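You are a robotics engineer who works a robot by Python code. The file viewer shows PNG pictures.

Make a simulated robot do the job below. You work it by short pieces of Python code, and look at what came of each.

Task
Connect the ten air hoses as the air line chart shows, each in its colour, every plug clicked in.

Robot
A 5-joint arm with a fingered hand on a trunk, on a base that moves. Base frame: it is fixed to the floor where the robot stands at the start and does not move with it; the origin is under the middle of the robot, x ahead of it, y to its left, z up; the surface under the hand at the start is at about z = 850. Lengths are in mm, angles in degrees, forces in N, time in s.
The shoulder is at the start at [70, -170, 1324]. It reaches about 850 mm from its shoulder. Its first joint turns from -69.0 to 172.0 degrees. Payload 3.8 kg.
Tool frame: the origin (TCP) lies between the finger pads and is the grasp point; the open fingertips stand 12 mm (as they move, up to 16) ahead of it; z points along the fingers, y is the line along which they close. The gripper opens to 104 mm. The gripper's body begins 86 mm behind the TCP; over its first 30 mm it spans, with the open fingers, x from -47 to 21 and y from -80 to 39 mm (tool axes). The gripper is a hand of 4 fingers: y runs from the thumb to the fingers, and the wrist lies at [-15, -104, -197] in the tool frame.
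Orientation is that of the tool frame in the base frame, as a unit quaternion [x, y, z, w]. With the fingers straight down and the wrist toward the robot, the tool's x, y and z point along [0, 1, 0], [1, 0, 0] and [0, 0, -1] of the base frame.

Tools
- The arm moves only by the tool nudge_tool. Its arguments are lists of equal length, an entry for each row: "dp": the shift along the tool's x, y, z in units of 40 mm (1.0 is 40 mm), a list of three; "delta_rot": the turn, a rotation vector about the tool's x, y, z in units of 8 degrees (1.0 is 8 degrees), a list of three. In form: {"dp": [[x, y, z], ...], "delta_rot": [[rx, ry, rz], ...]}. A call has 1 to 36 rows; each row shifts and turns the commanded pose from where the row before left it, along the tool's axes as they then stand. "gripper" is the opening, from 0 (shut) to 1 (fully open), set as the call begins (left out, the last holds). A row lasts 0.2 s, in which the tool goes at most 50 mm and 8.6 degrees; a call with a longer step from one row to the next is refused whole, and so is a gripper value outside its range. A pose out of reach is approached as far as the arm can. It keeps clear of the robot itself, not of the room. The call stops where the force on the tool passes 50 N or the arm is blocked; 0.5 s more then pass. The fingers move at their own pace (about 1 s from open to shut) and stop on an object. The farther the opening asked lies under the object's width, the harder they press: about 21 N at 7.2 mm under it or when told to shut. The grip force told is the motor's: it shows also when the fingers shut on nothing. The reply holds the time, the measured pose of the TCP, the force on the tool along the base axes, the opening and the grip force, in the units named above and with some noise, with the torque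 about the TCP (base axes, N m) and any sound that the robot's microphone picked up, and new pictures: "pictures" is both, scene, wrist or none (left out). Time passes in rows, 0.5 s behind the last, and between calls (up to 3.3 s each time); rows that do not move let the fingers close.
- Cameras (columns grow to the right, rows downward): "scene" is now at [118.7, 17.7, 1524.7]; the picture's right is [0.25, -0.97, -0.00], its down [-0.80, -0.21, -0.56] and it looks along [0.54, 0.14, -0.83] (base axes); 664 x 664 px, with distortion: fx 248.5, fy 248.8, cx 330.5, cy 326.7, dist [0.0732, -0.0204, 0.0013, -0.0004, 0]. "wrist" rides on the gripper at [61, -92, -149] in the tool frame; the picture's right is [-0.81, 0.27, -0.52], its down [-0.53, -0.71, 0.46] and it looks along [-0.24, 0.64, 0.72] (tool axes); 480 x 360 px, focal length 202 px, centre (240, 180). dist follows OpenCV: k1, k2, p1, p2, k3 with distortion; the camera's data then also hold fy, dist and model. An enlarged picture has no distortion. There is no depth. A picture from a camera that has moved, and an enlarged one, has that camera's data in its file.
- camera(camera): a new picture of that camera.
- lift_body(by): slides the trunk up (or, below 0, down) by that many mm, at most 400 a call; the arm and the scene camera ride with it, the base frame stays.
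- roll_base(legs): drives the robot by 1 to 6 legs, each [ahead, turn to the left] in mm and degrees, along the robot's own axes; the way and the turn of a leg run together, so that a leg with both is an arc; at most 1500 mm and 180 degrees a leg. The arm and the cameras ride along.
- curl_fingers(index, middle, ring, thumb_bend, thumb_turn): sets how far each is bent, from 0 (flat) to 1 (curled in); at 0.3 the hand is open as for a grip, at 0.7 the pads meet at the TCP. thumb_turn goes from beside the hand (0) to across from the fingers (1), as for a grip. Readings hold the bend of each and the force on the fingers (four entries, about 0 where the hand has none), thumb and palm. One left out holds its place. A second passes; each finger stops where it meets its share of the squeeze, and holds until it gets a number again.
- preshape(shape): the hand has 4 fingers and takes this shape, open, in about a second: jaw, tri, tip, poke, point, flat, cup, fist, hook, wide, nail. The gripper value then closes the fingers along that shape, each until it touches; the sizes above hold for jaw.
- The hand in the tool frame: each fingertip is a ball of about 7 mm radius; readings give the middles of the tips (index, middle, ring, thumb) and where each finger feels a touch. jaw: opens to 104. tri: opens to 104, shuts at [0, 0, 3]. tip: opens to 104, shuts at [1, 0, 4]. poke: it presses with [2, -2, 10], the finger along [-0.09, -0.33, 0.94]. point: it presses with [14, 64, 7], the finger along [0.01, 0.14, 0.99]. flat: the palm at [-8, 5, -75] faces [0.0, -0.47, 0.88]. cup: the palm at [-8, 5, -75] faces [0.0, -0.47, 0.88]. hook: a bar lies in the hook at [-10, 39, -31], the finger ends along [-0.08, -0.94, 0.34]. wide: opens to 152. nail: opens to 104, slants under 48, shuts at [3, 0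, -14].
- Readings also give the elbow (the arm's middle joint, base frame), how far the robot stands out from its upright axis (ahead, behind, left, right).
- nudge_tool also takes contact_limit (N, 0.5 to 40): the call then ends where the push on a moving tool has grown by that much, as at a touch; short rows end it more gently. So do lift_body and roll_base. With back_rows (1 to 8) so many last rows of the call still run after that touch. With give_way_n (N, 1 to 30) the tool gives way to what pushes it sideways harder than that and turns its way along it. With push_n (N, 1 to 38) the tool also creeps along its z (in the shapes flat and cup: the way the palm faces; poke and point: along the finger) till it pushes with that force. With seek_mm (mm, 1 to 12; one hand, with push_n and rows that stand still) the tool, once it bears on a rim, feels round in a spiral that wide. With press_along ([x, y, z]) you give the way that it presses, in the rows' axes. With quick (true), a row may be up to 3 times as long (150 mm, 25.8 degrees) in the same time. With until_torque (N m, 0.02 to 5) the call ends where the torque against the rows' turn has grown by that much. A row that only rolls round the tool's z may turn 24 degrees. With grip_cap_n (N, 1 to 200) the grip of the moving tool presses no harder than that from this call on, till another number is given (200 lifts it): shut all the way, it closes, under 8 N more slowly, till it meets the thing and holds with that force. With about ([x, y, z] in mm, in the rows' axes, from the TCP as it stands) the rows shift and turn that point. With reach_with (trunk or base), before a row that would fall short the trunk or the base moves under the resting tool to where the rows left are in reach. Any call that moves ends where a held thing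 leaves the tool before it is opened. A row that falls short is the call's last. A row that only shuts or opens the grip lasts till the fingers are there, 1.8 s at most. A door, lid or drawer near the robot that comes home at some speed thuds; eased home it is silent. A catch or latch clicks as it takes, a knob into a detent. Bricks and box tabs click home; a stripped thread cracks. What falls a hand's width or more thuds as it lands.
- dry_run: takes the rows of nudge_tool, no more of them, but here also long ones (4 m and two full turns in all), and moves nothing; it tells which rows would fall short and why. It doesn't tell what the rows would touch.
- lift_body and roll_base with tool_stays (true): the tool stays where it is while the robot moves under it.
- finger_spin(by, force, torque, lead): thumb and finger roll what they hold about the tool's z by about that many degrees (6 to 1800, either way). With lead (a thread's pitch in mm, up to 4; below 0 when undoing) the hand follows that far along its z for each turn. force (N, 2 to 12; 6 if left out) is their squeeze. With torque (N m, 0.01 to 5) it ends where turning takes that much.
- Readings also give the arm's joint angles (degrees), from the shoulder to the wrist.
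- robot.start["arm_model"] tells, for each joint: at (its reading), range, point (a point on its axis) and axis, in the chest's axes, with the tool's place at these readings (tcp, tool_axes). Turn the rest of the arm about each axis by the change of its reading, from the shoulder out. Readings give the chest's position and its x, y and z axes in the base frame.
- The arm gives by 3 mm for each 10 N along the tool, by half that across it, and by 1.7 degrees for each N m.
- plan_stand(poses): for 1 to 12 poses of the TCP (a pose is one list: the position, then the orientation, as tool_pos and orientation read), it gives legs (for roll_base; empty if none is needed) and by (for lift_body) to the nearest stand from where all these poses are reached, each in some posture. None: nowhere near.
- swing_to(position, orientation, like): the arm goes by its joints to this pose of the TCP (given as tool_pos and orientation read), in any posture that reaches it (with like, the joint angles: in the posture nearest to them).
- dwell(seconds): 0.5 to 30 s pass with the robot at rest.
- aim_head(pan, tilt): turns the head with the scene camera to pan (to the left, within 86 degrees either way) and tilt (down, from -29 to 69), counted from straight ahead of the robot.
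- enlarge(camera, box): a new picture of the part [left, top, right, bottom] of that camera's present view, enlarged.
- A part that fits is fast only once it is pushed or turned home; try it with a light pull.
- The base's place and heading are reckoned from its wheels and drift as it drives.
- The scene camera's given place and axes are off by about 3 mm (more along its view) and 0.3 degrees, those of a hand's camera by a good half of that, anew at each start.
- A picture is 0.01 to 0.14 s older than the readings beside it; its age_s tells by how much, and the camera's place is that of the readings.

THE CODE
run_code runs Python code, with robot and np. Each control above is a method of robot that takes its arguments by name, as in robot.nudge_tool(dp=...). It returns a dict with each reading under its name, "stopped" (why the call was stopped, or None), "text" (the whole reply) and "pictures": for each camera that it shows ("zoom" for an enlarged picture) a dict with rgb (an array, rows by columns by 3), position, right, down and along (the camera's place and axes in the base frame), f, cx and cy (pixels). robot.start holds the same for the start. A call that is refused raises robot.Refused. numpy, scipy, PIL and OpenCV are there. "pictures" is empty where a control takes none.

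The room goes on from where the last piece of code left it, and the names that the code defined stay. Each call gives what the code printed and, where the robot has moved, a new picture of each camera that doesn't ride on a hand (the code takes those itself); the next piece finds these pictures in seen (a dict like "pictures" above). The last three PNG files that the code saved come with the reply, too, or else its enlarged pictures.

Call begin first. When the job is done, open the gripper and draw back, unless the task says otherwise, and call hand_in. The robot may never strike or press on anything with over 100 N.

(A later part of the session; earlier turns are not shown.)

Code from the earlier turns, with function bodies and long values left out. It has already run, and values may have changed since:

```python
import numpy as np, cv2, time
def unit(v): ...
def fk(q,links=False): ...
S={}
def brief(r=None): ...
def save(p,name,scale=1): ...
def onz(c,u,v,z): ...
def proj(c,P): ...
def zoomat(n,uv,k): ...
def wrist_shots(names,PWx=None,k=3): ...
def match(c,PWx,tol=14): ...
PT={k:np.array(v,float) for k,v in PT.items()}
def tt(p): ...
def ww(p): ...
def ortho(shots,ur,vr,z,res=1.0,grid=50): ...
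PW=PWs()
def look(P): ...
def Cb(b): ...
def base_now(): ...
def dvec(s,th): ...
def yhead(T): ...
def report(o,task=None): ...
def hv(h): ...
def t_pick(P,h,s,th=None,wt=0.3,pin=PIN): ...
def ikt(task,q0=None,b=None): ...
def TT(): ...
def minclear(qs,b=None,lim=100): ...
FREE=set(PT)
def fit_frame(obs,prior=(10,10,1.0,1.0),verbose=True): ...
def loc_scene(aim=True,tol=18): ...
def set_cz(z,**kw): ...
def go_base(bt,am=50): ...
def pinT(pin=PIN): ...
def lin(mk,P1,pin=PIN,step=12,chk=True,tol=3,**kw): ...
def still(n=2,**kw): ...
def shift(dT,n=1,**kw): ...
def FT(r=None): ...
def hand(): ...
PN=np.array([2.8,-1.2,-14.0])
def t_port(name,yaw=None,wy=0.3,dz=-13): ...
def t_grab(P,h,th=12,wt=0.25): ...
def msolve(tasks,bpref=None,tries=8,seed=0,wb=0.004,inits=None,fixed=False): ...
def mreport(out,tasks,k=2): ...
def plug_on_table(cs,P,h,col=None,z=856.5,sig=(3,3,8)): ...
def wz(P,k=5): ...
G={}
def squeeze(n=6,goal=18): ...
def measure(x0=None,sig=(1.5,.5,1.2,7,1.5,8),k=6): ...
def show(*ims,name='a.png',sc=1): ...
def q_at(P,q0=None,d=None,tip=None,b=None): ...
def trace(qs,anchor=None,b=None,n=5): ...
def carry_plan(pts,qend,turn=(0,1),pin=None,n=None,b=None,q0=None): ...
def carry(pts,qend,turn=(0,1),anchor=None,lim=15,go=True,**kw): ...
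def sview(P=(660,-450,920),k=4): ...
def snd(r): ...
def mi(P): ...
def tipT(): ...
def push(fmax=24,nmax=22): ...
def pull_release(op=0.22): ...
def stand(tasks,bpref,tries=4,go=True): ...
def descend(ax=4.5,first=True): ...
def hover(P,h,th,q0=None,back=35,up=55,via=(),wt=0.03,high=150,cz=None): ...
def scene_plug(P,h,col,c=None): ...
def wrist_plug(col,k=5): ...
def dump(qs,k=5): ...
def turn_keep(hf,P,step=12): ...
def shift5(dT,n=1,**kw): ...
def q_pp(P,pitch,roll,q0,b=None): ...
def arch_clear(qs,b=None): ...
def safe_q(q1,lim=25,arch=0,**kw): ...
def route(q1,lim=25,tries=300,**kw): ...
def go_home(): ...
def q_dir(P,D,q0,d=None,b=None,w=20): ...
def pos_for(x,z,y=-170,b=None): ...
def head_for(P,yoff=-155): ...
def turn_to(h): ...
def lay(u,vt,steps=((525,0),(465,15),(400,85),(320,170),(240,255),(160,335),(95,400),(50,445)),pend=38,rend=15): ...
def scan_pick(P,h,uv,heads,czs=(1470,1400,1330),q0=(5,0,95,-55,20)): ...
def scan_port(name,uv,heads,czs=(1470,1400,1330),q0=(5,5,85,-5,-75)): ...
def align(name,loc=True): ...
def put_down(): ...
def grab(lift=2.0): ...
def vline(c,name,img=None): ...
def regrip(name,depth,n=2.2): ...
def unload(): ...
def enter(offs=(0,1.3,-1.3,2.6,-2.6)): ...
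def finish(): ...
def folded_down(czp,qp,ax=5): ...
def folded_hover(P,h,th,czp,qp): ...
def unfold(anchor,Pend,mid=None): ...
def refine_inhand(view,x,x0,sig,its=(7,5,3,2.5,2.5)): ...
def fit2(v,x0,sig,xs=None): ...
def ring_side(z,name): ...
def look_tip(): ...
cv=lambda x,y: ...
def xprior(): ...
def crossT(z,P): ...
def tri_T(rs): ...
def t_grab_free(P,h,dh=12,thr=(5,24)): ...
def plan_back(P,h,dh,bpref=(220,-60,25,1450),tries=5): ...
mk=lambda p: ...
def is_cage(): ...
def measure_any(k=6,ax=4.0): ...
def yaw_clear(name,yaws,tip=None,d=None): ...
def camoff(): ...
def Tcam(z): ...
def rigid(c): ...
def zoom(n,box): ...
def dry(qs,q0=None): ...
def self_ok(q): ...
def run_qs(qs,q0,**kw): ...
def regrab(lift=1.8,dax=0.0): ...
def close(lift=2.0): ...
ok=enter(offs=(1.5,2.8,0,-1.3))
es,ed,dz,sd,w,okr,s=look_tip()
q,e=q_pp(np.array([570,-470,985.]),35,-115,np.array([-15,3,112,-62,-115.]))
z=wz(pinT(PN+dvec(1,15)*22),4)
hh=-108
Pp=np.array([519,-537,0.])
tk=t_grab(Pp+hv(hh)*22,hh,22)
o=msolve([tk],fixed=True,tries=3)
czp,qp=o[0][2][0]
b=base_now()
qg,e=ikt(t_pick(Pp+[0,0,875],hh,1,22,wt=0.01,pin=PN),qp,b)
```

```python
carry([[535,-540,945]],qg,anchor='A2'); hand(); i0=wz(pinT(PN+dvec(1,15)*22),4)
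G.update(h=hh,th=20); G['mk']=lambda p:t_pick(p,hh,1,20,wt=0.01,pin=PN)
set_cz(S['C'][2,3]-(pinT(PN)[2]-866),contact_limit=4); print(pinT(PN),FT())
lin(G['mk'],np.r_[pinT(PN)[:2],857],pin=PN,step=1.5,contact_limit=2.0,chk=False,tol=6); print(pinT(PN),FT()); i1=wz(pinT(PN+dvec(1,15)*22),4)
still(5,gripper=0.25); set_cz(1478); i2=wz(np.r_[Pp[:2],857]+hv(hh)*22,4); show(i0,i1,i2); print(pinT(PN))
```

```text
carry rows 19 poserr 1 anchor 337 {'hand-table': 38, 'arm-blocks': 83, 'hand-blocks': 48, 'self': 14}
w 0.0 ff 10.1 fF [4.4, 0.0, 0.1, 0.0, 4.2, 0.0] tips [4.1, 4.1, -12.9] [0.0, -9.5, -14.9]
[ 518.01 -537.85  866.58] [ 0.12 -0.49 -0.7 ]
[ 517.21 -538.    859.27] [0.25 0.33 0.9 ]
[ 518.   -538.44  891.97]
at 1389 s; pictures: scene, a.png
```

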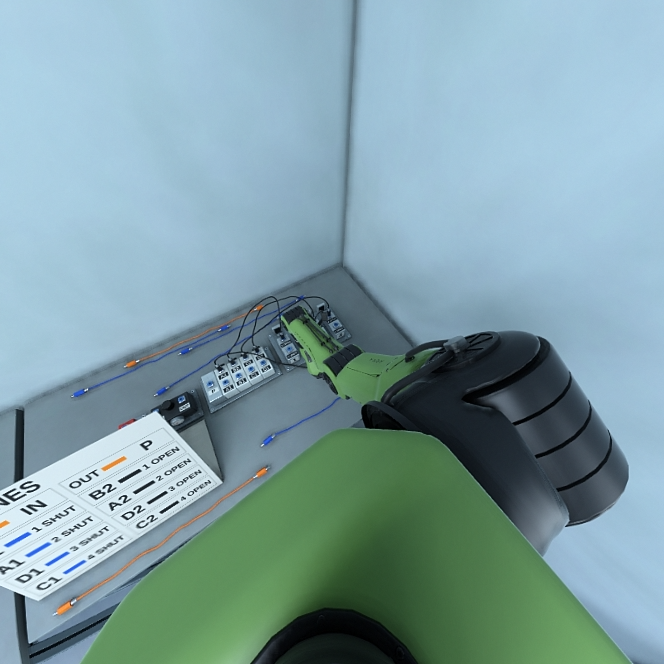

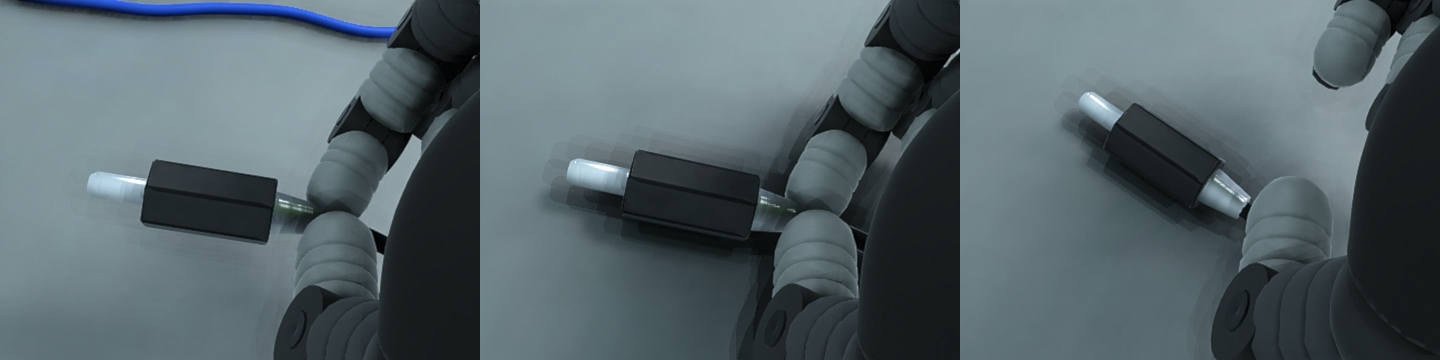

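```python
z=i2; P0=tt(onz(z,205,155,ww([500,-560,856.5])[2])); Pt=tt(onz(z,125,95,ww([500,-560,856.5])[2])); h0=np.degrees(np.arctan2(*(Pt-P0)[[1,0]])); print(P0,h0)
G.update(P=np.r_[P0[:2],856.5],h=h0); im=wrist_plug('black'); P,h=G['P'],G['h']; show(im)
tk=t_grab(P,h,20); o=msolve([tk],fixed=True,tries=3); mreport(o,[tk],1)
o2=msolve([tk],bpref=np.r_[base_now()[:3],1440],tries=3); mreport(o2,[tk],2)
for x in (o[0],o2[0]):
    T=Cb(np.r_[x[1],x[2][0][0]])@fk(x[2][0][1]); print(x[1],np.degrees(np.arctan2(T[:3,2]@hv(h),-T[2,2])))
```

```text
[ 506.   -566.58  856.5 ] -124.84921200780967
wrist plug [ 506.15 -566.42  856.5 ] -122.3 0.55 moved [0.16 0.15 0.  ]
cost 54.4 b [ 127. -349.    4. 1443.] q [  35.    4.   22. -104. -137.] yh 149 err 3.4 {'hand-table': 0, 'arm-blocks': 35, 'hand-blocks': 14} {}

cost 0.1 b [ 190. -336.   -7. 1469.] q [  21.   -1.   45. -108. -148.] yh 148 err 0.0 {'hand-table': 0, 'arm-blocks': 44, 'self': 10} {}

cost 1303.6 b [  76. -499.  115. 1452.] q [-51.  18.  10.  82. -20.] yh 145 err 11.3 {'hand-table': 0} {'col': 32, 'wall': 49}

[ 126.68 -349.3     4.  ] 32.35826155101856
[ 189.72 -336.05   -7.27] 20.00717616835806
at 1389 s; pictures: a.png
```

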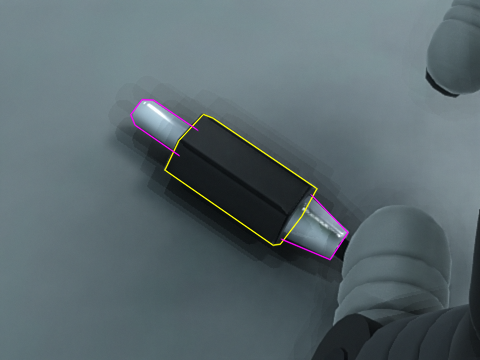

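```python
b=base_now()
for hd in (-2,-5,-8):
  for cz in (1470,1450,1430):
    bb=np.r_[b[:2],hd,cz]; q,e=ikt(t_pick(np.array([P[0],P[1],858.5]),h,1,20,wt=0.001,pin=PN),qp,bb); T=Cb(bb)@fk(q)
    print('th %.0f'%np.degrees(np.arctan2(T[:3,2]@hv(h),-T[2,2])),end=' '); report((e,bb,q))
```

```text
th 23 cost 3.5 b [ 127. -349.   -2. 1470.] q [  40.    0.   11.  -91. -143.] yh 149 err 0.0 {'hand-table': -1, 'arm-blocks': 51} {}
th 25 cost 0.7 b [ 127. -349.   -2. 1450.] q [  41.    0.   11.  -96. -142.] yh 148 err 0.0 {'hand-table': 0, 'arm-blocks': 39} {}
th 26 cost 0.0 b [ 127. -349.   -2. 1430.] q [  33.    0.   32. -109. -141.] yh 148 err 0.0 {'hand-table': 0, 'arm-blocks': 36} {}
th 19 cost 3.4 b [ 127. -349.   -5. 1470.] q [  40.   -1.   12.  -90. -146.] yh 149 err 0.0 {'hand-table': -1} {}
th 22 cost 0.5 b [ 127. -349.   -5. 1450.] q [  42.   -1.   12.  -95. -144.] yh 148 err 0.0 {'hand-table': 0, 'arm-blocks': 42} {}
th 22 cost 0.0 b [ 127. -349.   -5. 1430.] q [  33.   -1.   33. -109. -144.] yh 148 err 0.0 {'hand-table': 0, 'arm-blocks': 41} {}
th 16 cost 3.4 b [ 127. -349.   -8. 1470.] q [  40.   -3.   12.  -90. -148.] yh 149 err 0.0 {'hand-table': -1} {}
th 19 cost 0.5 b [ 127. -349.   -8. 1450.] q [  42.   -3.   12.  -95. -146.] yh 148 err 0.0 {'hand-table': 0, 'arm-blocks': 47} {}
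th 19 cost 0.0 b [ 127. -349.   -8. 1430.] q [  34.   -3.   34. -108. -147.] yh 148 err 0.0 {'hand-table': 0, 'arm-blocks': 46, 'self': 24} {}
at 1389 s; pictures: none, as the robot has not moved
```

```python
src='''
def close(lift=2.8):
    F=FT()[2]; z0=pinT(PN)[2]; shift([0,0,0.3*max(0,F)+lift]); still(2)
    print('close at',pinT(PN)-G['Pg'],FT())
    r=still(10,gripper=0.0,grip_cap_n=8); hand()
    r=lin(G['mk'],pinT(PN)+[0,0,12],pin=PN,step=4,chk=False,tol=4)
    if r['stopped']: brief(); raise RuntimeError('lift stopped')
def grab(lift=2.8):
    close(lift)
    for i in range(2): r=still(5,gripper=0.0,grip_cap_n=10)
    hand()
    if not 3.5<r['width']<11 or r['finger forces'][0]<2: raise RuntimeError('bad grip')
    return measure_any(ax=4.5)
def push(fmax=24,nmax=22):
    name=G['port']; log=[]; ok=False; F=FT()
    for i in range(nmax):
        lat=np.clip(0.25*F[:2]*(np.abs(F[:2])>1.2),-.7,.7)
        r=shift5([lat[0],lat[1],-(2.2 if F[2]<9 else 1.5)],**(dict(gripper=0.0,grip_cap_n=200) if i==0 else {})); s=snd(r); r=still(2); s+=snd(r); F=FT()
        log.append('%.1f:%.0f(%.0f,%.0f)'%(tipT()[2]-911,F[2],F[0],F[1]))
        if s: print(s); ok=any('snap' in t or 'click' in t for t in s); break
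        if F[2]>fmax or tipT()[2]-911<-22 or r['stopped']: break
    print(' '.join(log),'grip',r['width'],r['finger_force'],r.get('touch')); return ok
'''
open('lib37.py','w').write(src); exec(src)
turn_to(-6); czp=1436; b=base_now(); b[3]=czp
qp,e=ikt(t_pick(np.array([P[0],P[1],858.5]),h,1,21,wt=0.01,pin=PN),qp,b); print(qp,e)
G.update(th=21)
qg,e=ikt(t_pick(G['P']-hv(h)*30+[0,0,10],h,1,21,wt=0.01,pin=PN),qp,b); print(qg,e); safe_q(qg,lim=10); still(2,gripper=0.25)
im=wrist_plug('black'); folded_down(czp,qp,ax=4.5); im2=grab(); show(im,im2)
```

```text
[  34.89   -2.04   28.89 -105.63 -144.77] 0.0015265435907854594
[  40.41   -4.45   19.73 -101.88 -142.47] 0.0005539439933580501
Traceback (most recent call last):
  File "code184", line 28, in <module>
    qg,e=ikt(t_pick(G['P']-hv(h)*30+[0,0,10],h,1,21,wt=0.01,pin=PN),qp,b); print(qg,e); safe_q(qg,lim=10); still(2,gripper=0.25)
                                                                                        ~~~~~~^^^^^^^^^^^
RuntimeError: path not clear {'hand-table': 32, 'arm-blocks': 77, 'hand-blocks': 49, 'self': 25} arch -13
at 1390 s; pictures: scene
```

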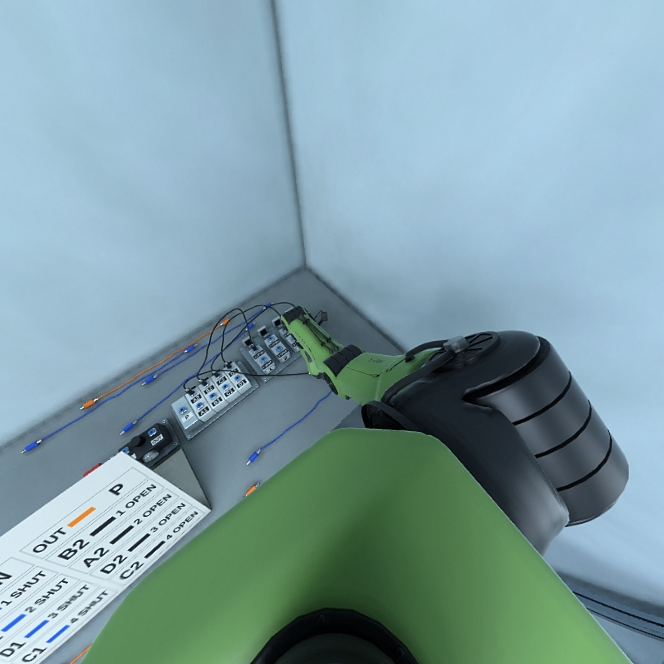

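```python
qg,e=ikt(t_pick(G['P']-hv(h)*22+[0,0,10],h,1,21,wt=0.01,pin=PN),qp,b); safe_q(qg,lim=10,arch=-20); still(2,gripper=0.25)
im=wrist_plug('black'); folded_down(czp,qp,ax=4.5); im2=grab(); show(im,im2)
```

```text
wrist plug [ 507.05 -564.95  856.5 ] -122.4 0.46 moved [0.9  1.47 0.  ]
grasp posture [  33.58   -2.55   33.71 -109.04 -144.35] 0.0012207424955930468
[  34.    -2.5   32.7 -108.7 -144.3] [ 0.25  0.51 52.68]
above [-0.8   0.68  7.18] theta 21.2 y [-0.84  0.54  0.  ] want [-0.84  0.54  0.  ]
down [2.44 1.48 1.88] [-0.89  0.02  3.68] [1.1, 0.0, 0.0, 0.0, 1.7, 0.0] [[-1.7, 15.9, -7.9], None, None, [-1.8, -23.5, -8.2]]
close at [0.16 0.07 4.57] [-0.42  0.4  -0.21]
w 7.5 ff 3.4 fF [5.1, 0.0, 0.0, 0.0, 4.9, 0.1] tips [3.0, 10.5, -13.1] [3.1, -13.8, -14.7]
w 7.0 ff 4.2 fF [4.2, 0.1, 0.0, 0.0, 4.0, 0.0] tips [3.7, 9.5, -12.9] [3.1, -13.8, -14.7]
inhand [ 4.82 -0.17  3.31 12.55  0.39  0.44] score 0.46 [0.46, 0.46, 0.46] cage True [[3.9, 5.2, -8.9], [4.1, -9.4, -10.5]]
at 1408 s; pictures: scene, a.png
```

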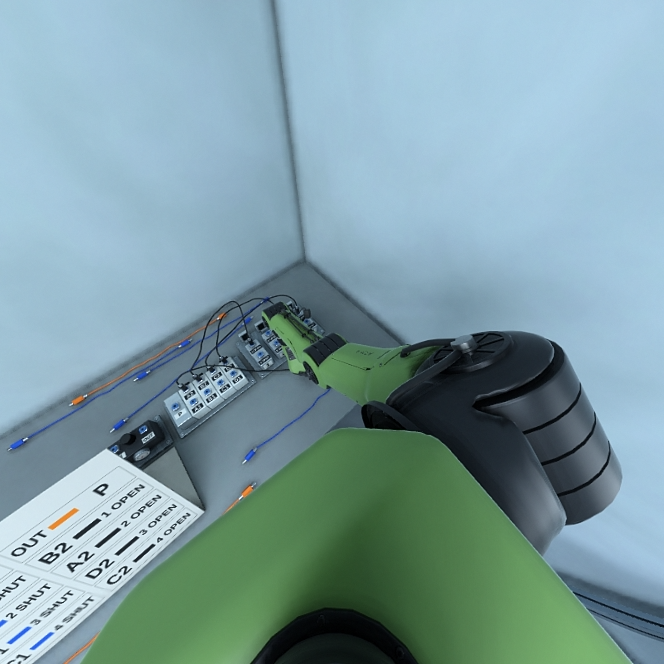

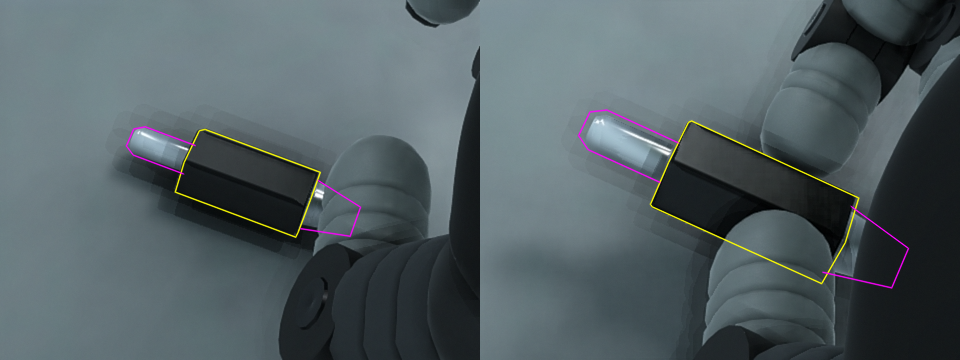

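```python
still(8,gripper=0.0,grip_cap_n=12); hand()
set_cz(1478); hand()
p=pinT(PN); q,e=q_pp(np.array([p[0]+15,p[1]+15,965.]),25,-125,np.array([0,0,100,-75,-125.])); print(q); carry([],q,anchor='A2'); hand()
im=measure_any(ax=4.8); show(im)
```

```text
w 6.9 ff 5.3 fF [5.7, 0.1, 0.0, 0.0, 5.6, 0.0] tips [3.7, 9.5, -12.9] [3.1, -13.8, -14.7]
w 6.9 ff 6.1 fF [5.8, 0.0, 0.0, 0.0, 5.6, 0.1] tips [3.7, 9.5, -12.9] [3.1, -13.8, -14.7]
[  -9.81   -5.91  108.88  -74.06 -125.  ]
carry rows 17 poserr 2 anchor 359 {'hand-table': 58, 'hand-blocks': 66, 'self': 2}
w 6.9 ff 6.2 fF [5.9, 0.0, 0.1, 0.1, 5.7, 0.0] tips [3.7, 9.5, -12.9] [3.1, -13.8, -14.7]
inhand [ 4.54 -0.16  3.34 11.15  0.5  -1.12] score 0.50 [0.46, 0.47, 0.5] cage True [[2.4, 4.9, -8.8], [3.7, -7.9, -9.9]]
at 1414 s; pictures: scene, a.png
```

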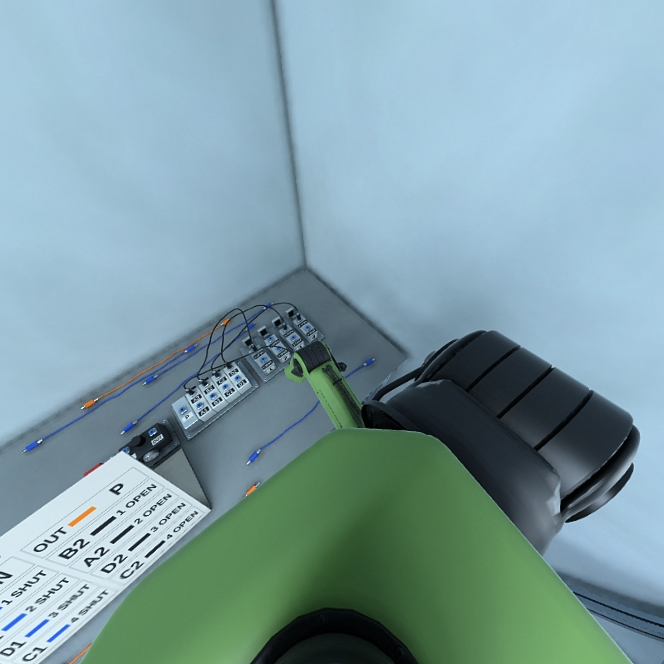

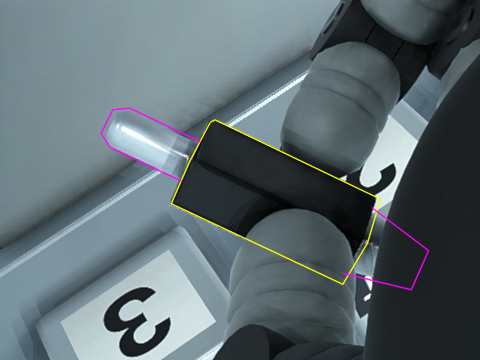

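```python
turn_to(4); q,e=q_pp(np.array([548,-535,978.]),35,-115,S['q']); carry([],q,anchor='A2'); turn_to(13); hand()
q2,e=q_at([612,-510,985],q0=np.array([-15,15,100,-5,-70.])); carry([],q2,anchor='A2'); hand()
turn_keep(30,np.array([622,-510,975.]),step=6); hand()
c=loc_scene(); im=align('2O'); show(im,sview((650,-420,950),3),sc=1.5)
```

```text
carry rows 5 poserr 0 anchor 324 {'hand-table': 87, 'hand-blocks': 71, 'self': 0}
w 6.9 ff 5.2 fF [5.9, 0.1, 0.0, 0.0, 5.6, 0.0] tips [3.7, 9.5, -12.9] [3.1, -13.8, -14.7]
carry rows 12 poserr 0 anchor 304 {'hand-table': 95, 'hand-blocks': 60, 'self': 7}
w 6.9 ff 5.8 fF [6.0, 0.1, 0.1, 0.1, 5.7, 0.0] tips [3.7, 9.5, -12.9] [3.1, -13.8, -14.7]
[ 127.21 -347.32   19.06 1478.31] [ 625.74 -454.84  983.89] [-27.3  25.8  95.8  13.7 -60.6] yh 80
[ 126.74 -347.66   25.05 1477.51] [ 637.52 -459.06  974.51] [-32.7  36.4  90.8  26.9 -53.4] yh 94
[ 126.28 -348.23   30.04 1479.01] [ 632.88 -463.9   976.36] [-35.8  42.8  83.2  40.4 -49.5] yh 105
w 7.0 ff 5.4 fF [5.8, 0.1, 0.1, 0.0, 5.8, 0.0] tips [3.7, 9.5, -12.9] [3.1, -13.8, -14.7]
frame: n 12 shift [ 0.96 -1.47  0.09  0.02] rms 0.07
inhand [ 4.73 -0.18  3.44 11.61  0.82 -0.64] score 0.54 [0.5, 0.54, 0.54] cage True [[2.1, 5.0, -8.3], [2.5, -7.6, -9.4]]
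frame: n 3 shift [-3.8   0.35 -0.48 -0.09] rms 0.11
final clear {'hand-table': 32, 'hand-blocks': 9} yh 87
side 0.3 depth -0.6 z 8.0 ring True sc 0.55 [ 4.75 -0.03  3.68 11.88  1.06 -0.55] [ 0.01  0.01 -1.  ]
at 1435 s; pictures: scene, a.png
```

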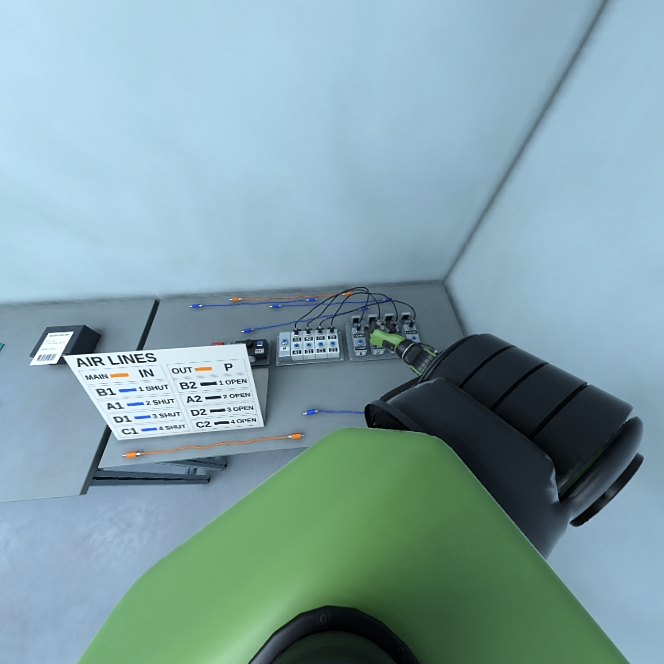

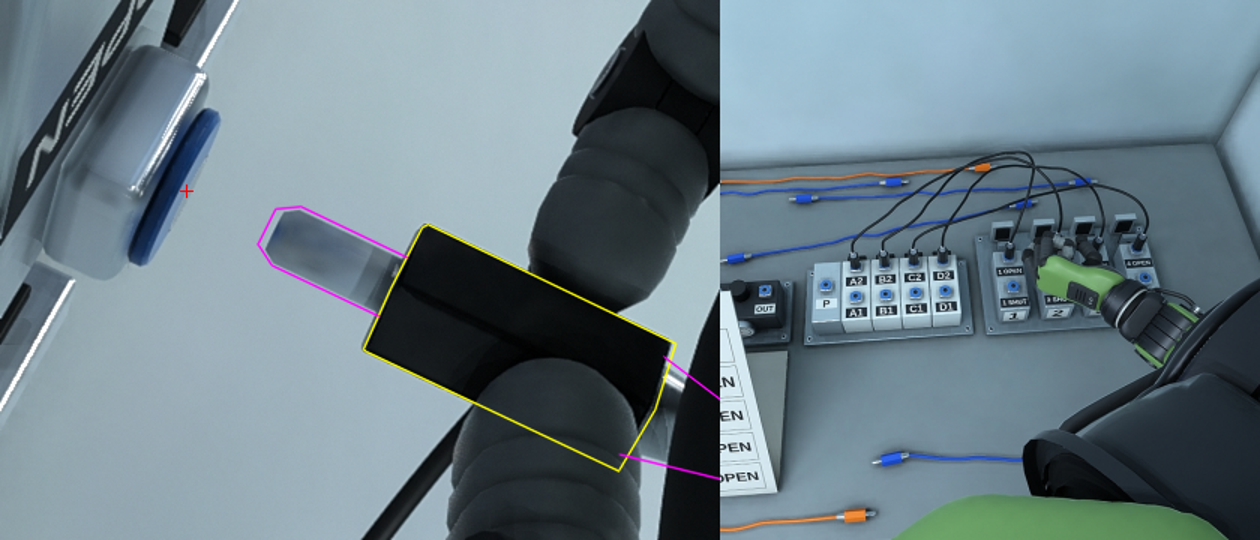

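```python
src='''
def loc_multi(name,offs=((0,0,70),(-25,0,55),(-10,0,80),(-25,0,35),(0,0,45)),rad=100):
    near=[k for k in FREE if np.linalg.norm(PT[k]-PT[name])<rad]; obs=[]
    hd=unit(np.cross([0,0,-1],TT()[:3,1])); sdv=np.cross([0,0,1],hd)
    for o in offs:
        lin(mi,PT[name]+hd*o[0]+sdv*o[1]+[0,0,o[2]],pin=G['tip'],step=10)
        for z in wrist_shots(near,k=4):
            m=match(z,{n:PW[n] for n in near},8); z2=dict(z); z2['position']=(z['position']+z['raw_position'])/2
            obs+=[(z2,)+x for x in m]
    if obs: fit_frame(obs,prior=(8,8,1.0,0.3))
    else: print('no rings seen')
    return obs
def align(name,loc=True):
    G['port']=name
    lin(mi,PT[name]+[0,0,45],pin=G['tip'],step=12); still(2); im=measure_any(ax=G['x'][0])
    if G['x'][3]<5 or G['x'][3]>19: show(im); raise RuntimeError('plug has pivoted')
    if loc: loc_multi(name)
    qf=q_at(PT[name]-[0,0,14])[0]; print('final clear',minclear([qf],lim=40),'yh %.0f'%yhead(Cb(base_now())@fk(qf)))
    lin(mi,PT[name]+[0,0,7],pin=G['tip'],step=8); still(2)
    es,ed,dz,sd,w,okr,s=look_tip(); print('side %.1f depth %.1f z %.1f ring %s sc %.2f'%(es,ed,dz,okr,s),G['x'],TT()[:3,:3]@G['d'])
    return G['img']
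'''
open('lib38.py','w').write(src); exec(src)
im=align('2O'); show(im,sc=1.5)
```

```text
inhand [ 4.87 -0.18  3.27 11.99  1.27  0.68] score 0.50 [0.44, 0.43, 0.5] cage True [[2.3, 5.7, -9.2], [1.7, -8.0, -10.3]]
frame: n 14 shift [ 2.54 -1.06  0.48  0.14] rms 0.33
final clear {'hand-table': 34, 'hand-blocks': 8} yh 86
side -0.2 depth -1.3 z 5.3 ring True sc 0.55 [ 4.81 -0.07  3.67 12.33  1.33 -0.48] [ 0. -0. -1.]
at 1445 s; pictures: scene, a.png
```

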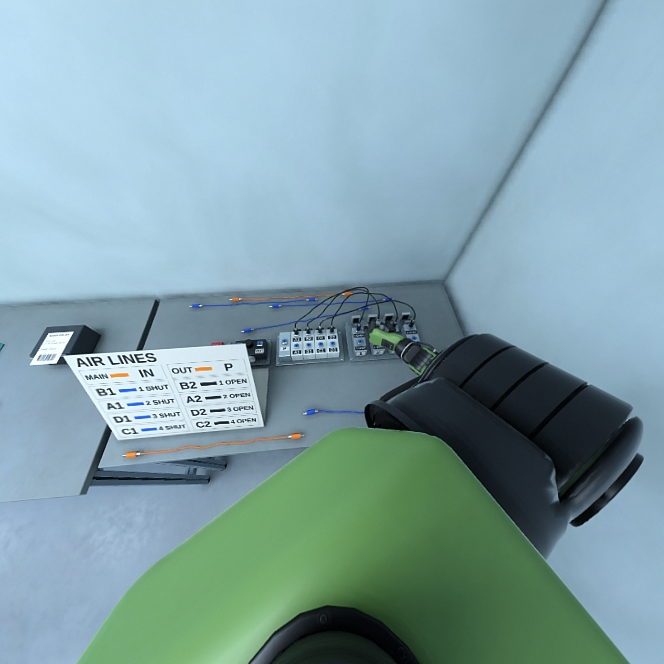

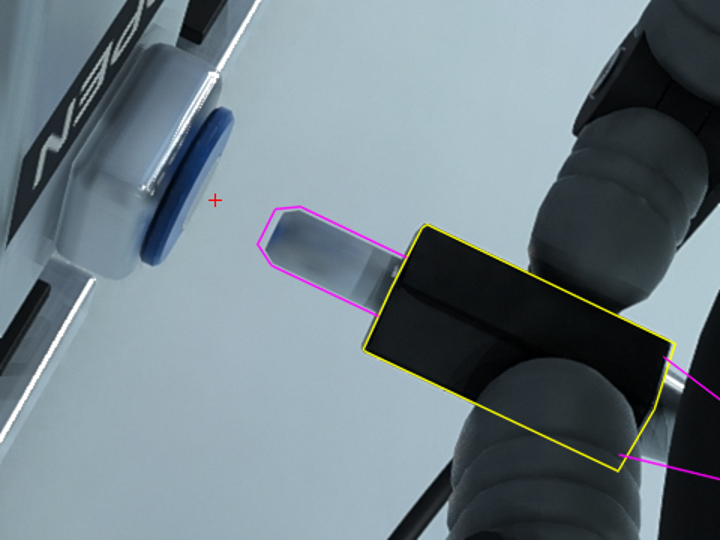

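```python
i2,i3=finish(); show(i2,i3,sview((650,-420,950),3))
```

```text
side -0.2 depth -1.8 z 5.3 ring True sc 0.55 n 3.9 th 13 tilt 0.5
  side -1.0 depth -0.2 z 4.2 ring True sc 0.50 n 3.8 th 14 tilt 1.8
  side 0.5 depth -0.3 z 1.4 ring True sc 0.53 n 3.8 th 14 tilt 1.9
probe 0 depth -5.3 [-0.06 -0.98  4.62]
['heard: snap']
-9.2:4(-0,-1) -9.3:7(0,-1) -11.1:10(-0,-2) -11.5:13(1,-2) -11.3:14(-1,-2) -15.5:9(-0,0) grip 4.8 20.4 [[1.4, 4.0, -9.2], None, None, [0.0, -8.1, -8.6]]
pull [ 1.31  1.59 -4.49] rose 1.4 []
away [ 0.08  0.18 -0.6 ]
at 1467 s; pictures: scene, a.png
```

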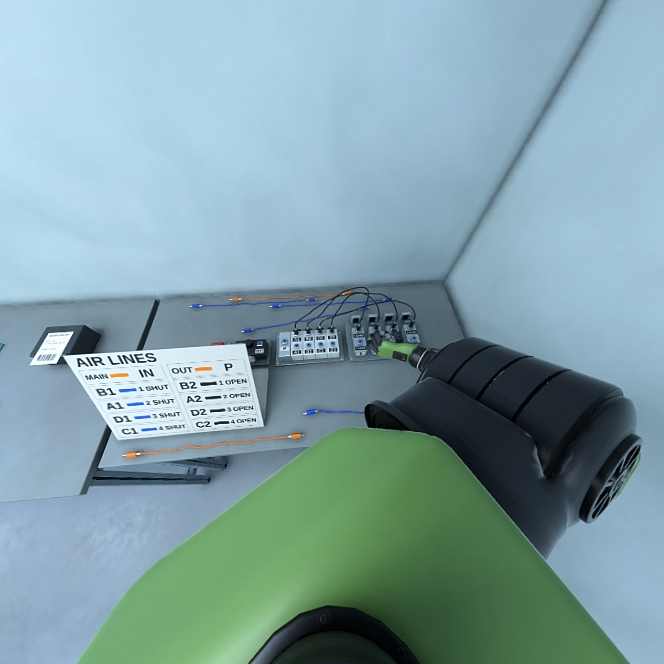

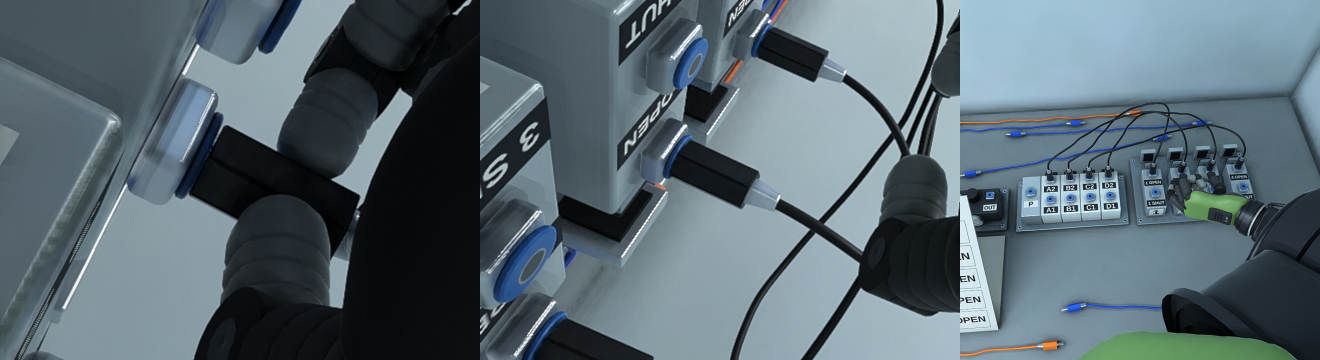

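```python
lin(mi,tipT()+[-35,10,50],pin=G['tip']); go_home(); turn_to(12); c=loc_scene()
Pb,hb,im=scene_plug((430,-272),100,'blue',c); Pr,hr,im2=scene_plug((412,-730),-95,'blue',c)
yaw_clear('D1',(45,55,65,75,85))
tks=[t_grab(Pb,hb,21),t_port('D1',yaw=66,wy=0.1)]
o=msolve(tks,bpref=(0,-290,15,1440),tries=4); mreport(o,tks,2); show(im,im2,sview((650,-420,950),2.5))
```

```text
frame: n 11 shift [1.2  1.37 0.05 0.02] rms 0.05
scene plug [ 428.19 -270.16  856.5 ] 98.4 0.57
scene plug [ 409.4  -736.73  856.5 ] -74.4 0.15
  not trusted
45 [([3, -14, -13], np.float64(8.0)), ([7, 47, -36], np.float64(10.3)), ([3, 14, -13], np.float64(10.4))]
55 [([3, -14, -13], np.float64(8.0)), ([5, 40, -25], np.float64(8.1)), ([7, 47, -36], np.float64(8.2))]
65 [([5, 40, -25], np.float64(7.9)), ([3, -14, -13], np.float64(8.0)), ([7, 47, -36], np.float64(8.0))]
75 [([3, 30, -14], np.float64(7.9)), ([5, 40, -25], np.float64(7.9)), ([3, -14, -13], np.float64(8.0))]
85 [([3, 30, -14], np.float64(7.8)), ([3, -14, -13], np.float64(8.0)), ([5, 40, -25], np.float64(8.3))]
cost 5.1 b [ -79. -409.   27. 1317.] q [  2.  -5. 103. -64.  23.] yh 8 err 0.4 {'hand-table': 0, 'self': 9} {}
cost 5.1 b [ -79. -409.   27. 1458.] q [ 28.   6.  24.  28. -78.] yh 76 err 1.0 {'hand-blocks': 9} {}

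cost 5.4 b [ -84. -414.   27. 1346.] q [  3.  -4.  97. -58.  24.] yh 8 err 0.4 {'hand-table': 0, 'self': 9} {'other': 81}
cost 5.4 b [ -84. -414.   27. 1438.] q [ 25.   6.  36.  20. -78.] yh 76 err 1.0 {'hand-blocks': 9} {'other': 81}
at 1477 s; pictures: scene, a.png
```

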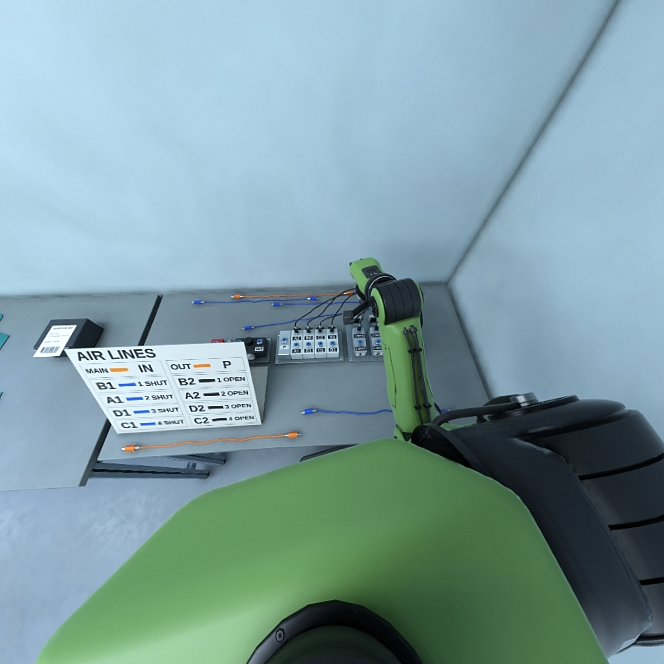

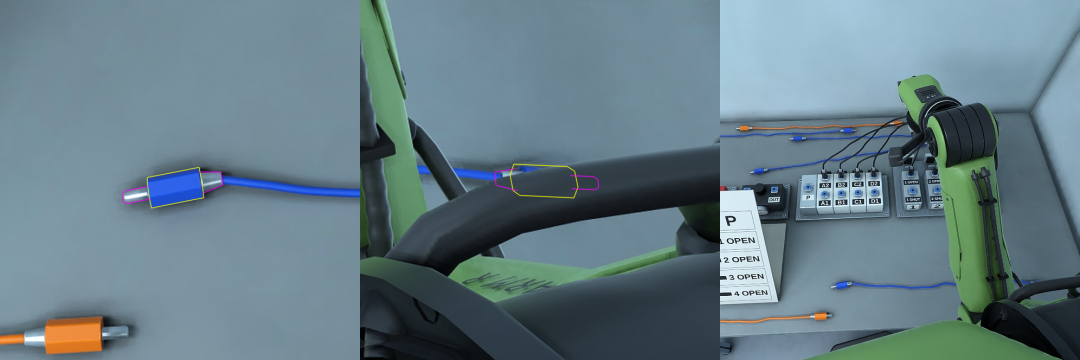

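```python
tks=[t_grab(Pb,hb,20),t_port('D1')]
o=msolve(tks,bpref=(60,-350,25,1440),tries=4); mreport(o,tks,2)
for x in o[:3]:
    T=Cb(np.r_[x[1],x[2][0][0]])@fk(x[2][0][1]); print(x[1],np.degrees(np.arctan2(T[:3,2]@hv(hb),-T[2,2])))
scan_pick(Pb,hb,(20,-370),(20,26,32),czs=(1470,1400))
```

```text
cost 0.0 b [   5. -379.   32. 1480.] q [-12.  -1.  83. -30.  30.] yh 8 err 0.0 {'hand-table': 0, 'self': 10} {}
cost 0.0 b [   5. -379.   32. 1434.] q [ -1.  14.  71.  12. -69.] yh 83 err 0.0 {'hand-blocks': 9} {}

cost 0.0 b [   9. -386.   29. 1480.] q [-10.  -4.  82. -30.  25.] yh 8 err 0.0 {'hand-table': 0, 'self': 10} {}
cost 0.0 b [   9. -386.   29. 1393.] q [ -2.  10.  81.   1. -73.] yh 80 err 0.0 {'hand-blocks': 9} {}

[   4.98 -379.15   32.09] 19.991558107348784
[   8.78 -386.32   28.62] 19.983193800214522
[   1.18 -388.76   28.63] 19.989801411966212
th 18 cost 0.0 b [  20. -370.   20. 1470.] q [-10. -11.  84. -34.  12.] yh 8 err 0.0 {'hand-table': 0, 'self': -9} {}
th 19 cost 0.0 b [  20. -370.   20. 1400.] q [-14. -13. 101. -47.  10.] yh 8 err 0.0 {'hand-table': 0, 'self': -16} {}
th 19 cost 0.0 b [  20. -370.   26. 1470.] q [-13.  -6.  86. -33.  20.] yh 8 err 0.0 {'hand-table': 0, 'self': -6} {}
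th 19 cost 0.0 b [  20. -370.   26. 1400.] q [-16.  -7. 103. -47.  20.] yh 8 err 0.0 {'hand-table': 0, 'self': -25} {}
th 20 cost 0.0 b [  20. -370.   32. 1470.] q [-15.  -1.  88. -32.  30.] yh 8 err 0.0 {'hand-table': 0, 'self': -7} {}
th 20 cost 0.0 b [  20. -370.   32. 1400.] q [-18.  -1. 105. -46.  30.] yh 8 err 0.0 {'hand-table': 0, 'self': -19} {}
at 1477 s; pictures: none, as the robot has not moved
```

```python
route(np.array([15,5,130,-85,0.])); go_base(np.array([-10,-385,34.])); c=loc_scene()
Pb,hb,im=scene_plug(Pb,hb,'blue',c)
hover(Pb,hb,20,q0=np.array([-12,2,85,-32,32.]),high=110,cz=1465); im2=wrist_plug('blue'); print(S['q']); show(im,im2)
```

```text
legs [[0.0, 4.0], [-142.0, 0.0], [0.0, 18.0]]
base [ -11.38 -384.81   33.97 1477.89]
frame: n 10 shift [-0.99 -0.5   0.11 -0.02] rms 0.07
scene plug [ 428.43 -270.07  856.5 ] 98.4 0.57
high q [-15.99   6.17 110.82 -55.23  34.89] err 0.1
hover q [-15.62   5.6  101.33 -45.89  34.67] err 0.1
wrist plug [ 429.02 -271.2   856.5 ] 98.3 0.58 moved [ 0.59 -1.12  0.  ]
[-15.7   5.4 101.3 -46.   34.4]
at 1488 s; pictures: scene, a.png
```

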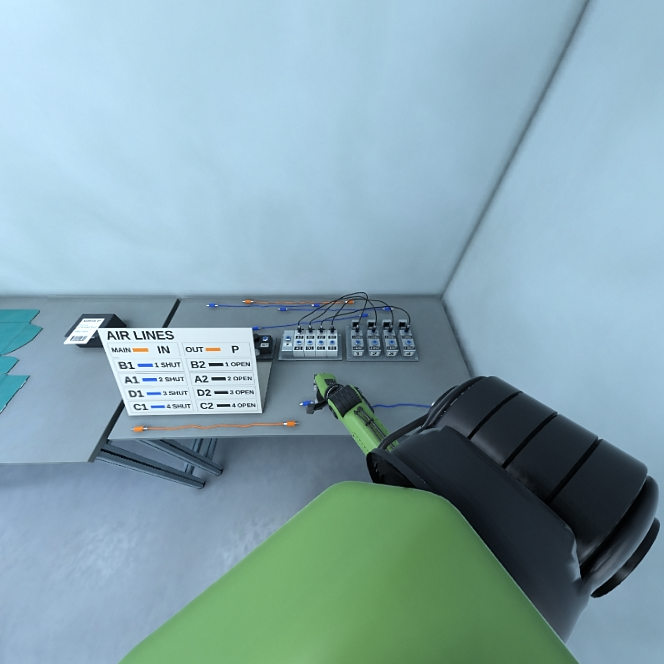

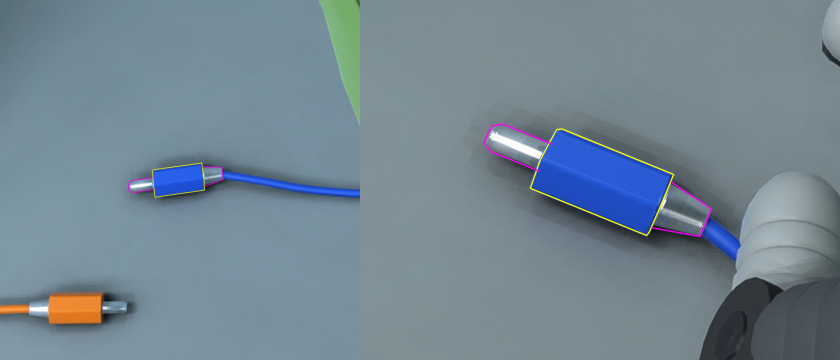

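```python
descend(ax=4.5); im=grab(); still(8,gripper=0.0,grip_cap_n=12); hand()
if not is_cage(): show(im); raise RuntimeError('not the cage grip')
set_cz(1450) if False else None
q2,e=q_at([585,-365,965],q0=np.array([-10,15,90,5,-68.])); print(q2,e)
carry([[450,-300,915],[520,-350,965]],q2,turn=(0.15,0.95)); hand()
im2=align('D1'); print(S['q']); show(im,im2,sview((520,-520,900),3))
```

```text
above [-0.3  -0.68  8.5 ] theta 19.8 y [ 0.99  0.14 -0.  ] want [0.99 0.14 0.  ]
down [-1.6  0.9  1.5] [-0.02 -0.31  3.16] [0.0, 0.0, 0.1, 0.0, 3.6, 0.0] [None, None, None, [-2.1, -22.7, -7.7]]
close at [-1.29  0.33  4.9 ] [-0.21 -0.19  0.01]
w 7.9 ff 3.8 fF [4.2, 0.1, 0.1, 0.1, 3.8, 0.0] tips [3.8, 10.2, -13.6] [3.0, -13.8, -14.9]
w 6.4 ff 4.9 fF [5.1, 0.0, 0.0, 0.0, 5.0, 0.0] tips [3.1, 10.1, -13.3] [2.0, -13.0, -14.0]
inhand [ 4.09 -0.12  3.09 17.75  0.09 -2.4 ] score 0.42 [0.42, 0.42, 0.42] cage True [[0.5, 5.0, -9.1], [3.2, -8.5, -10.2]]
w 6.6 ff 6.0 fF [6.7, 0.0, 0.1, 0.0, 6.9, 0.0] tips [3.1, 10.1, -13.3] [3.0, -14.3, -14.9]
[-12.18  19.11  91.61  -3.7  -59.9 ] 2.176887088927825e-07
carry rows 30 poserr 0 anchor 0 {'hand-table': 19, 'hand-blocks': 88, 'self': 18}
w 6.5 ff 5.6 fF [6.0, 0.0, 0.1, 0.1, 5.6, 0.0] tips [4.1, 9.1, -13.2] [2.3, -14.4, -15.0]
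inhand [ 4.03 -0.3   4.01 13.08  0.29 -0.66] score 0.54 [0.54, 0.54, 0.54] cage True [[1.5, 4.1, -8.7], [1.8, -8.5, -10.4]]
frame: n 8 shift [-1.49 -0.3  -0.29 -0.13] rms 0.19
final clear {'hand-table': 34, 'hand-blocks': 8} yh 83
side -0.8 depth -0.8 z 7.6 ring True sc 0.57 [ 4.11 -0.17  4.04 12.37  0.33  0.21] [-0.02  0.   -1.  ]
[  0.8  15.8  66.2  11.9 -66.1]
at 1520 s; pictures: scene, a.png
```

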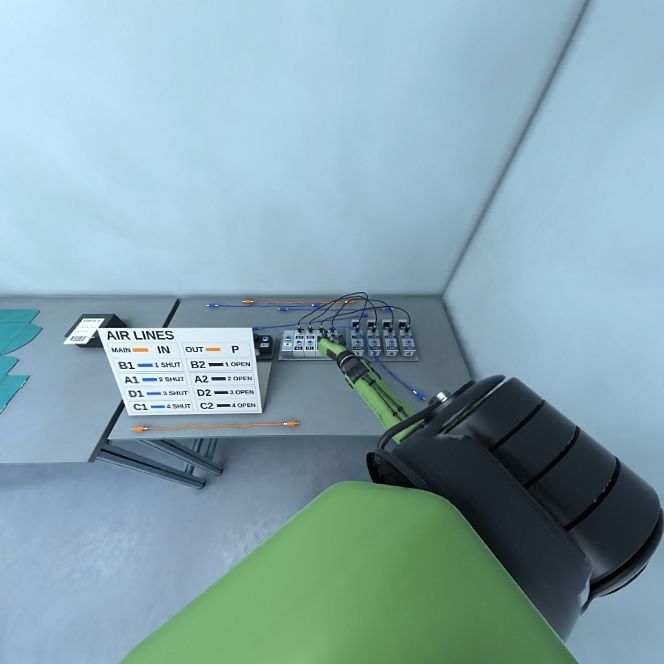

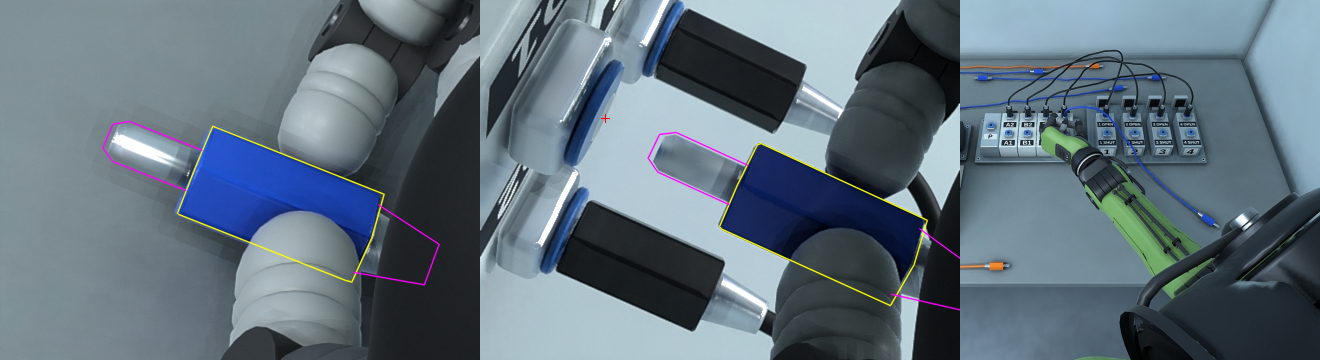

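```python
i2,i3=finish(); lin(mi,tipT()+[-30,15,50],pin=G['tip']); go_home(); c=look(ww([500,-550,880]))
z2=zoomat('scene',proj(c,ww([460,-630,857])),7); save(ortho([z2],(370,620),(-760,-480),857,0.5),'b.png'); show(i2,i3,sview((600,-450,900),3))
```

```text
side -0.9 depth -1.0 z 7.6 ring True sc 0.57 n 4.2 th 12 tilt 0.9
  side -1.1 depth 0.6 z 2.1 ring True sc 0.56 n 4.3 th 13 tilt 0.5
  side 0.6 depth -2.3 z 3.5 ring True sc 0.57 n 4.4 th 13 tilt 0.7
  side -0.5 depth -0.5 z 0.3 ring True sc 0.57 n 4.5 th 13 tilt 0.8
probe 0 depth -5.7 [-0.61 -0.34  4.2 ]
['heard: snap']
-7.8:4(-0,-1) -9.3:7(-0,-1) -10.0:7(-1,-0) -12.1:10(-1,1) -11.6:11(-1,-0) -15.0:9(-1,-1) grip 4.3 21.0 [[0.8, 3.9, -8.9], None, None, [-0.1, -8.6, -9.6]]
pull [ 0.94 -1.49 -5.4 ] rose 0.5 []
away [-0.07 -0.41  0.1 ]
at 1554 s; pictures: scene, b.png, a.png
```

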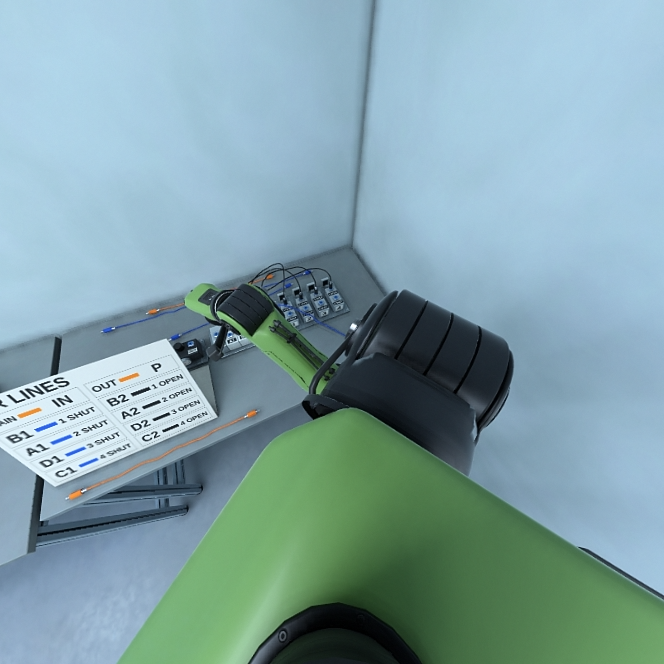

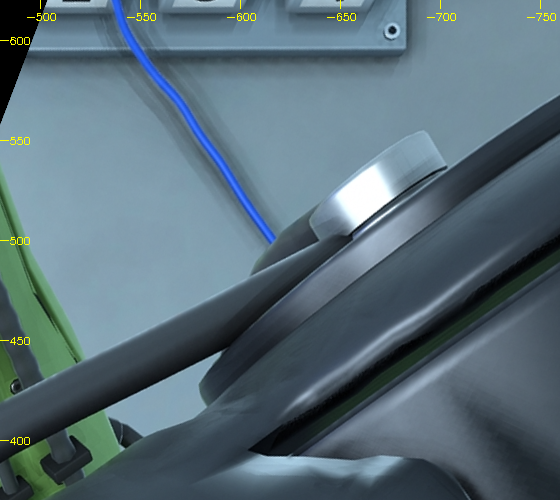

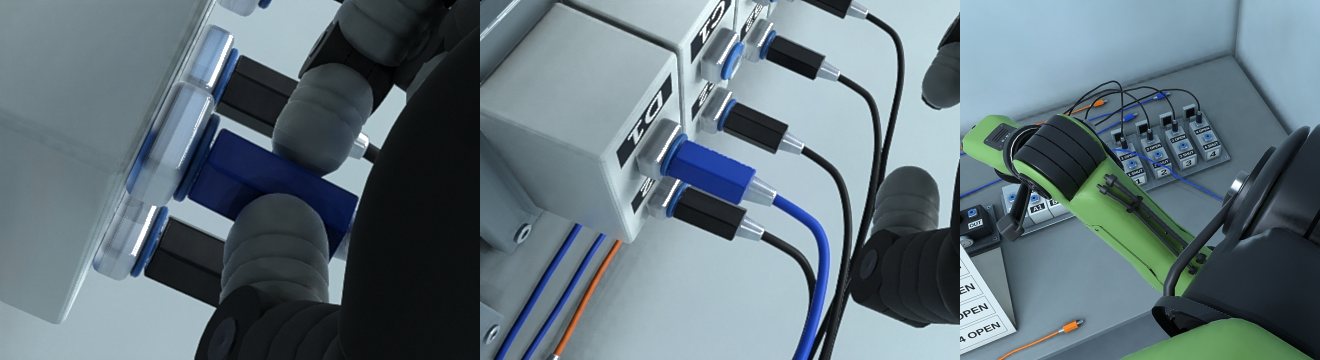

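```python
route(np.array([15,5,130,-85,0.])); turn_to(-12); c=loc_scene(); c=look(ww([480,-600,860]))
z2=zoomat('scene',proj(c,ww([460,-640,857])),7); save(ortho([z2],(370,620),(-760,-480),857,0.5),'b.png')
P,h,im=scene_plug((458,-645),-135,'blue',c); show(im)
```

```text
frame: n 12 shift [ 1.7  -0.88  0.12  0.03] rms 0.07
scene plug [ 446.78 -662.32  856.5 ] -124.0 0.59
at 1561 s; pictures: scene, b.png, a.png
```

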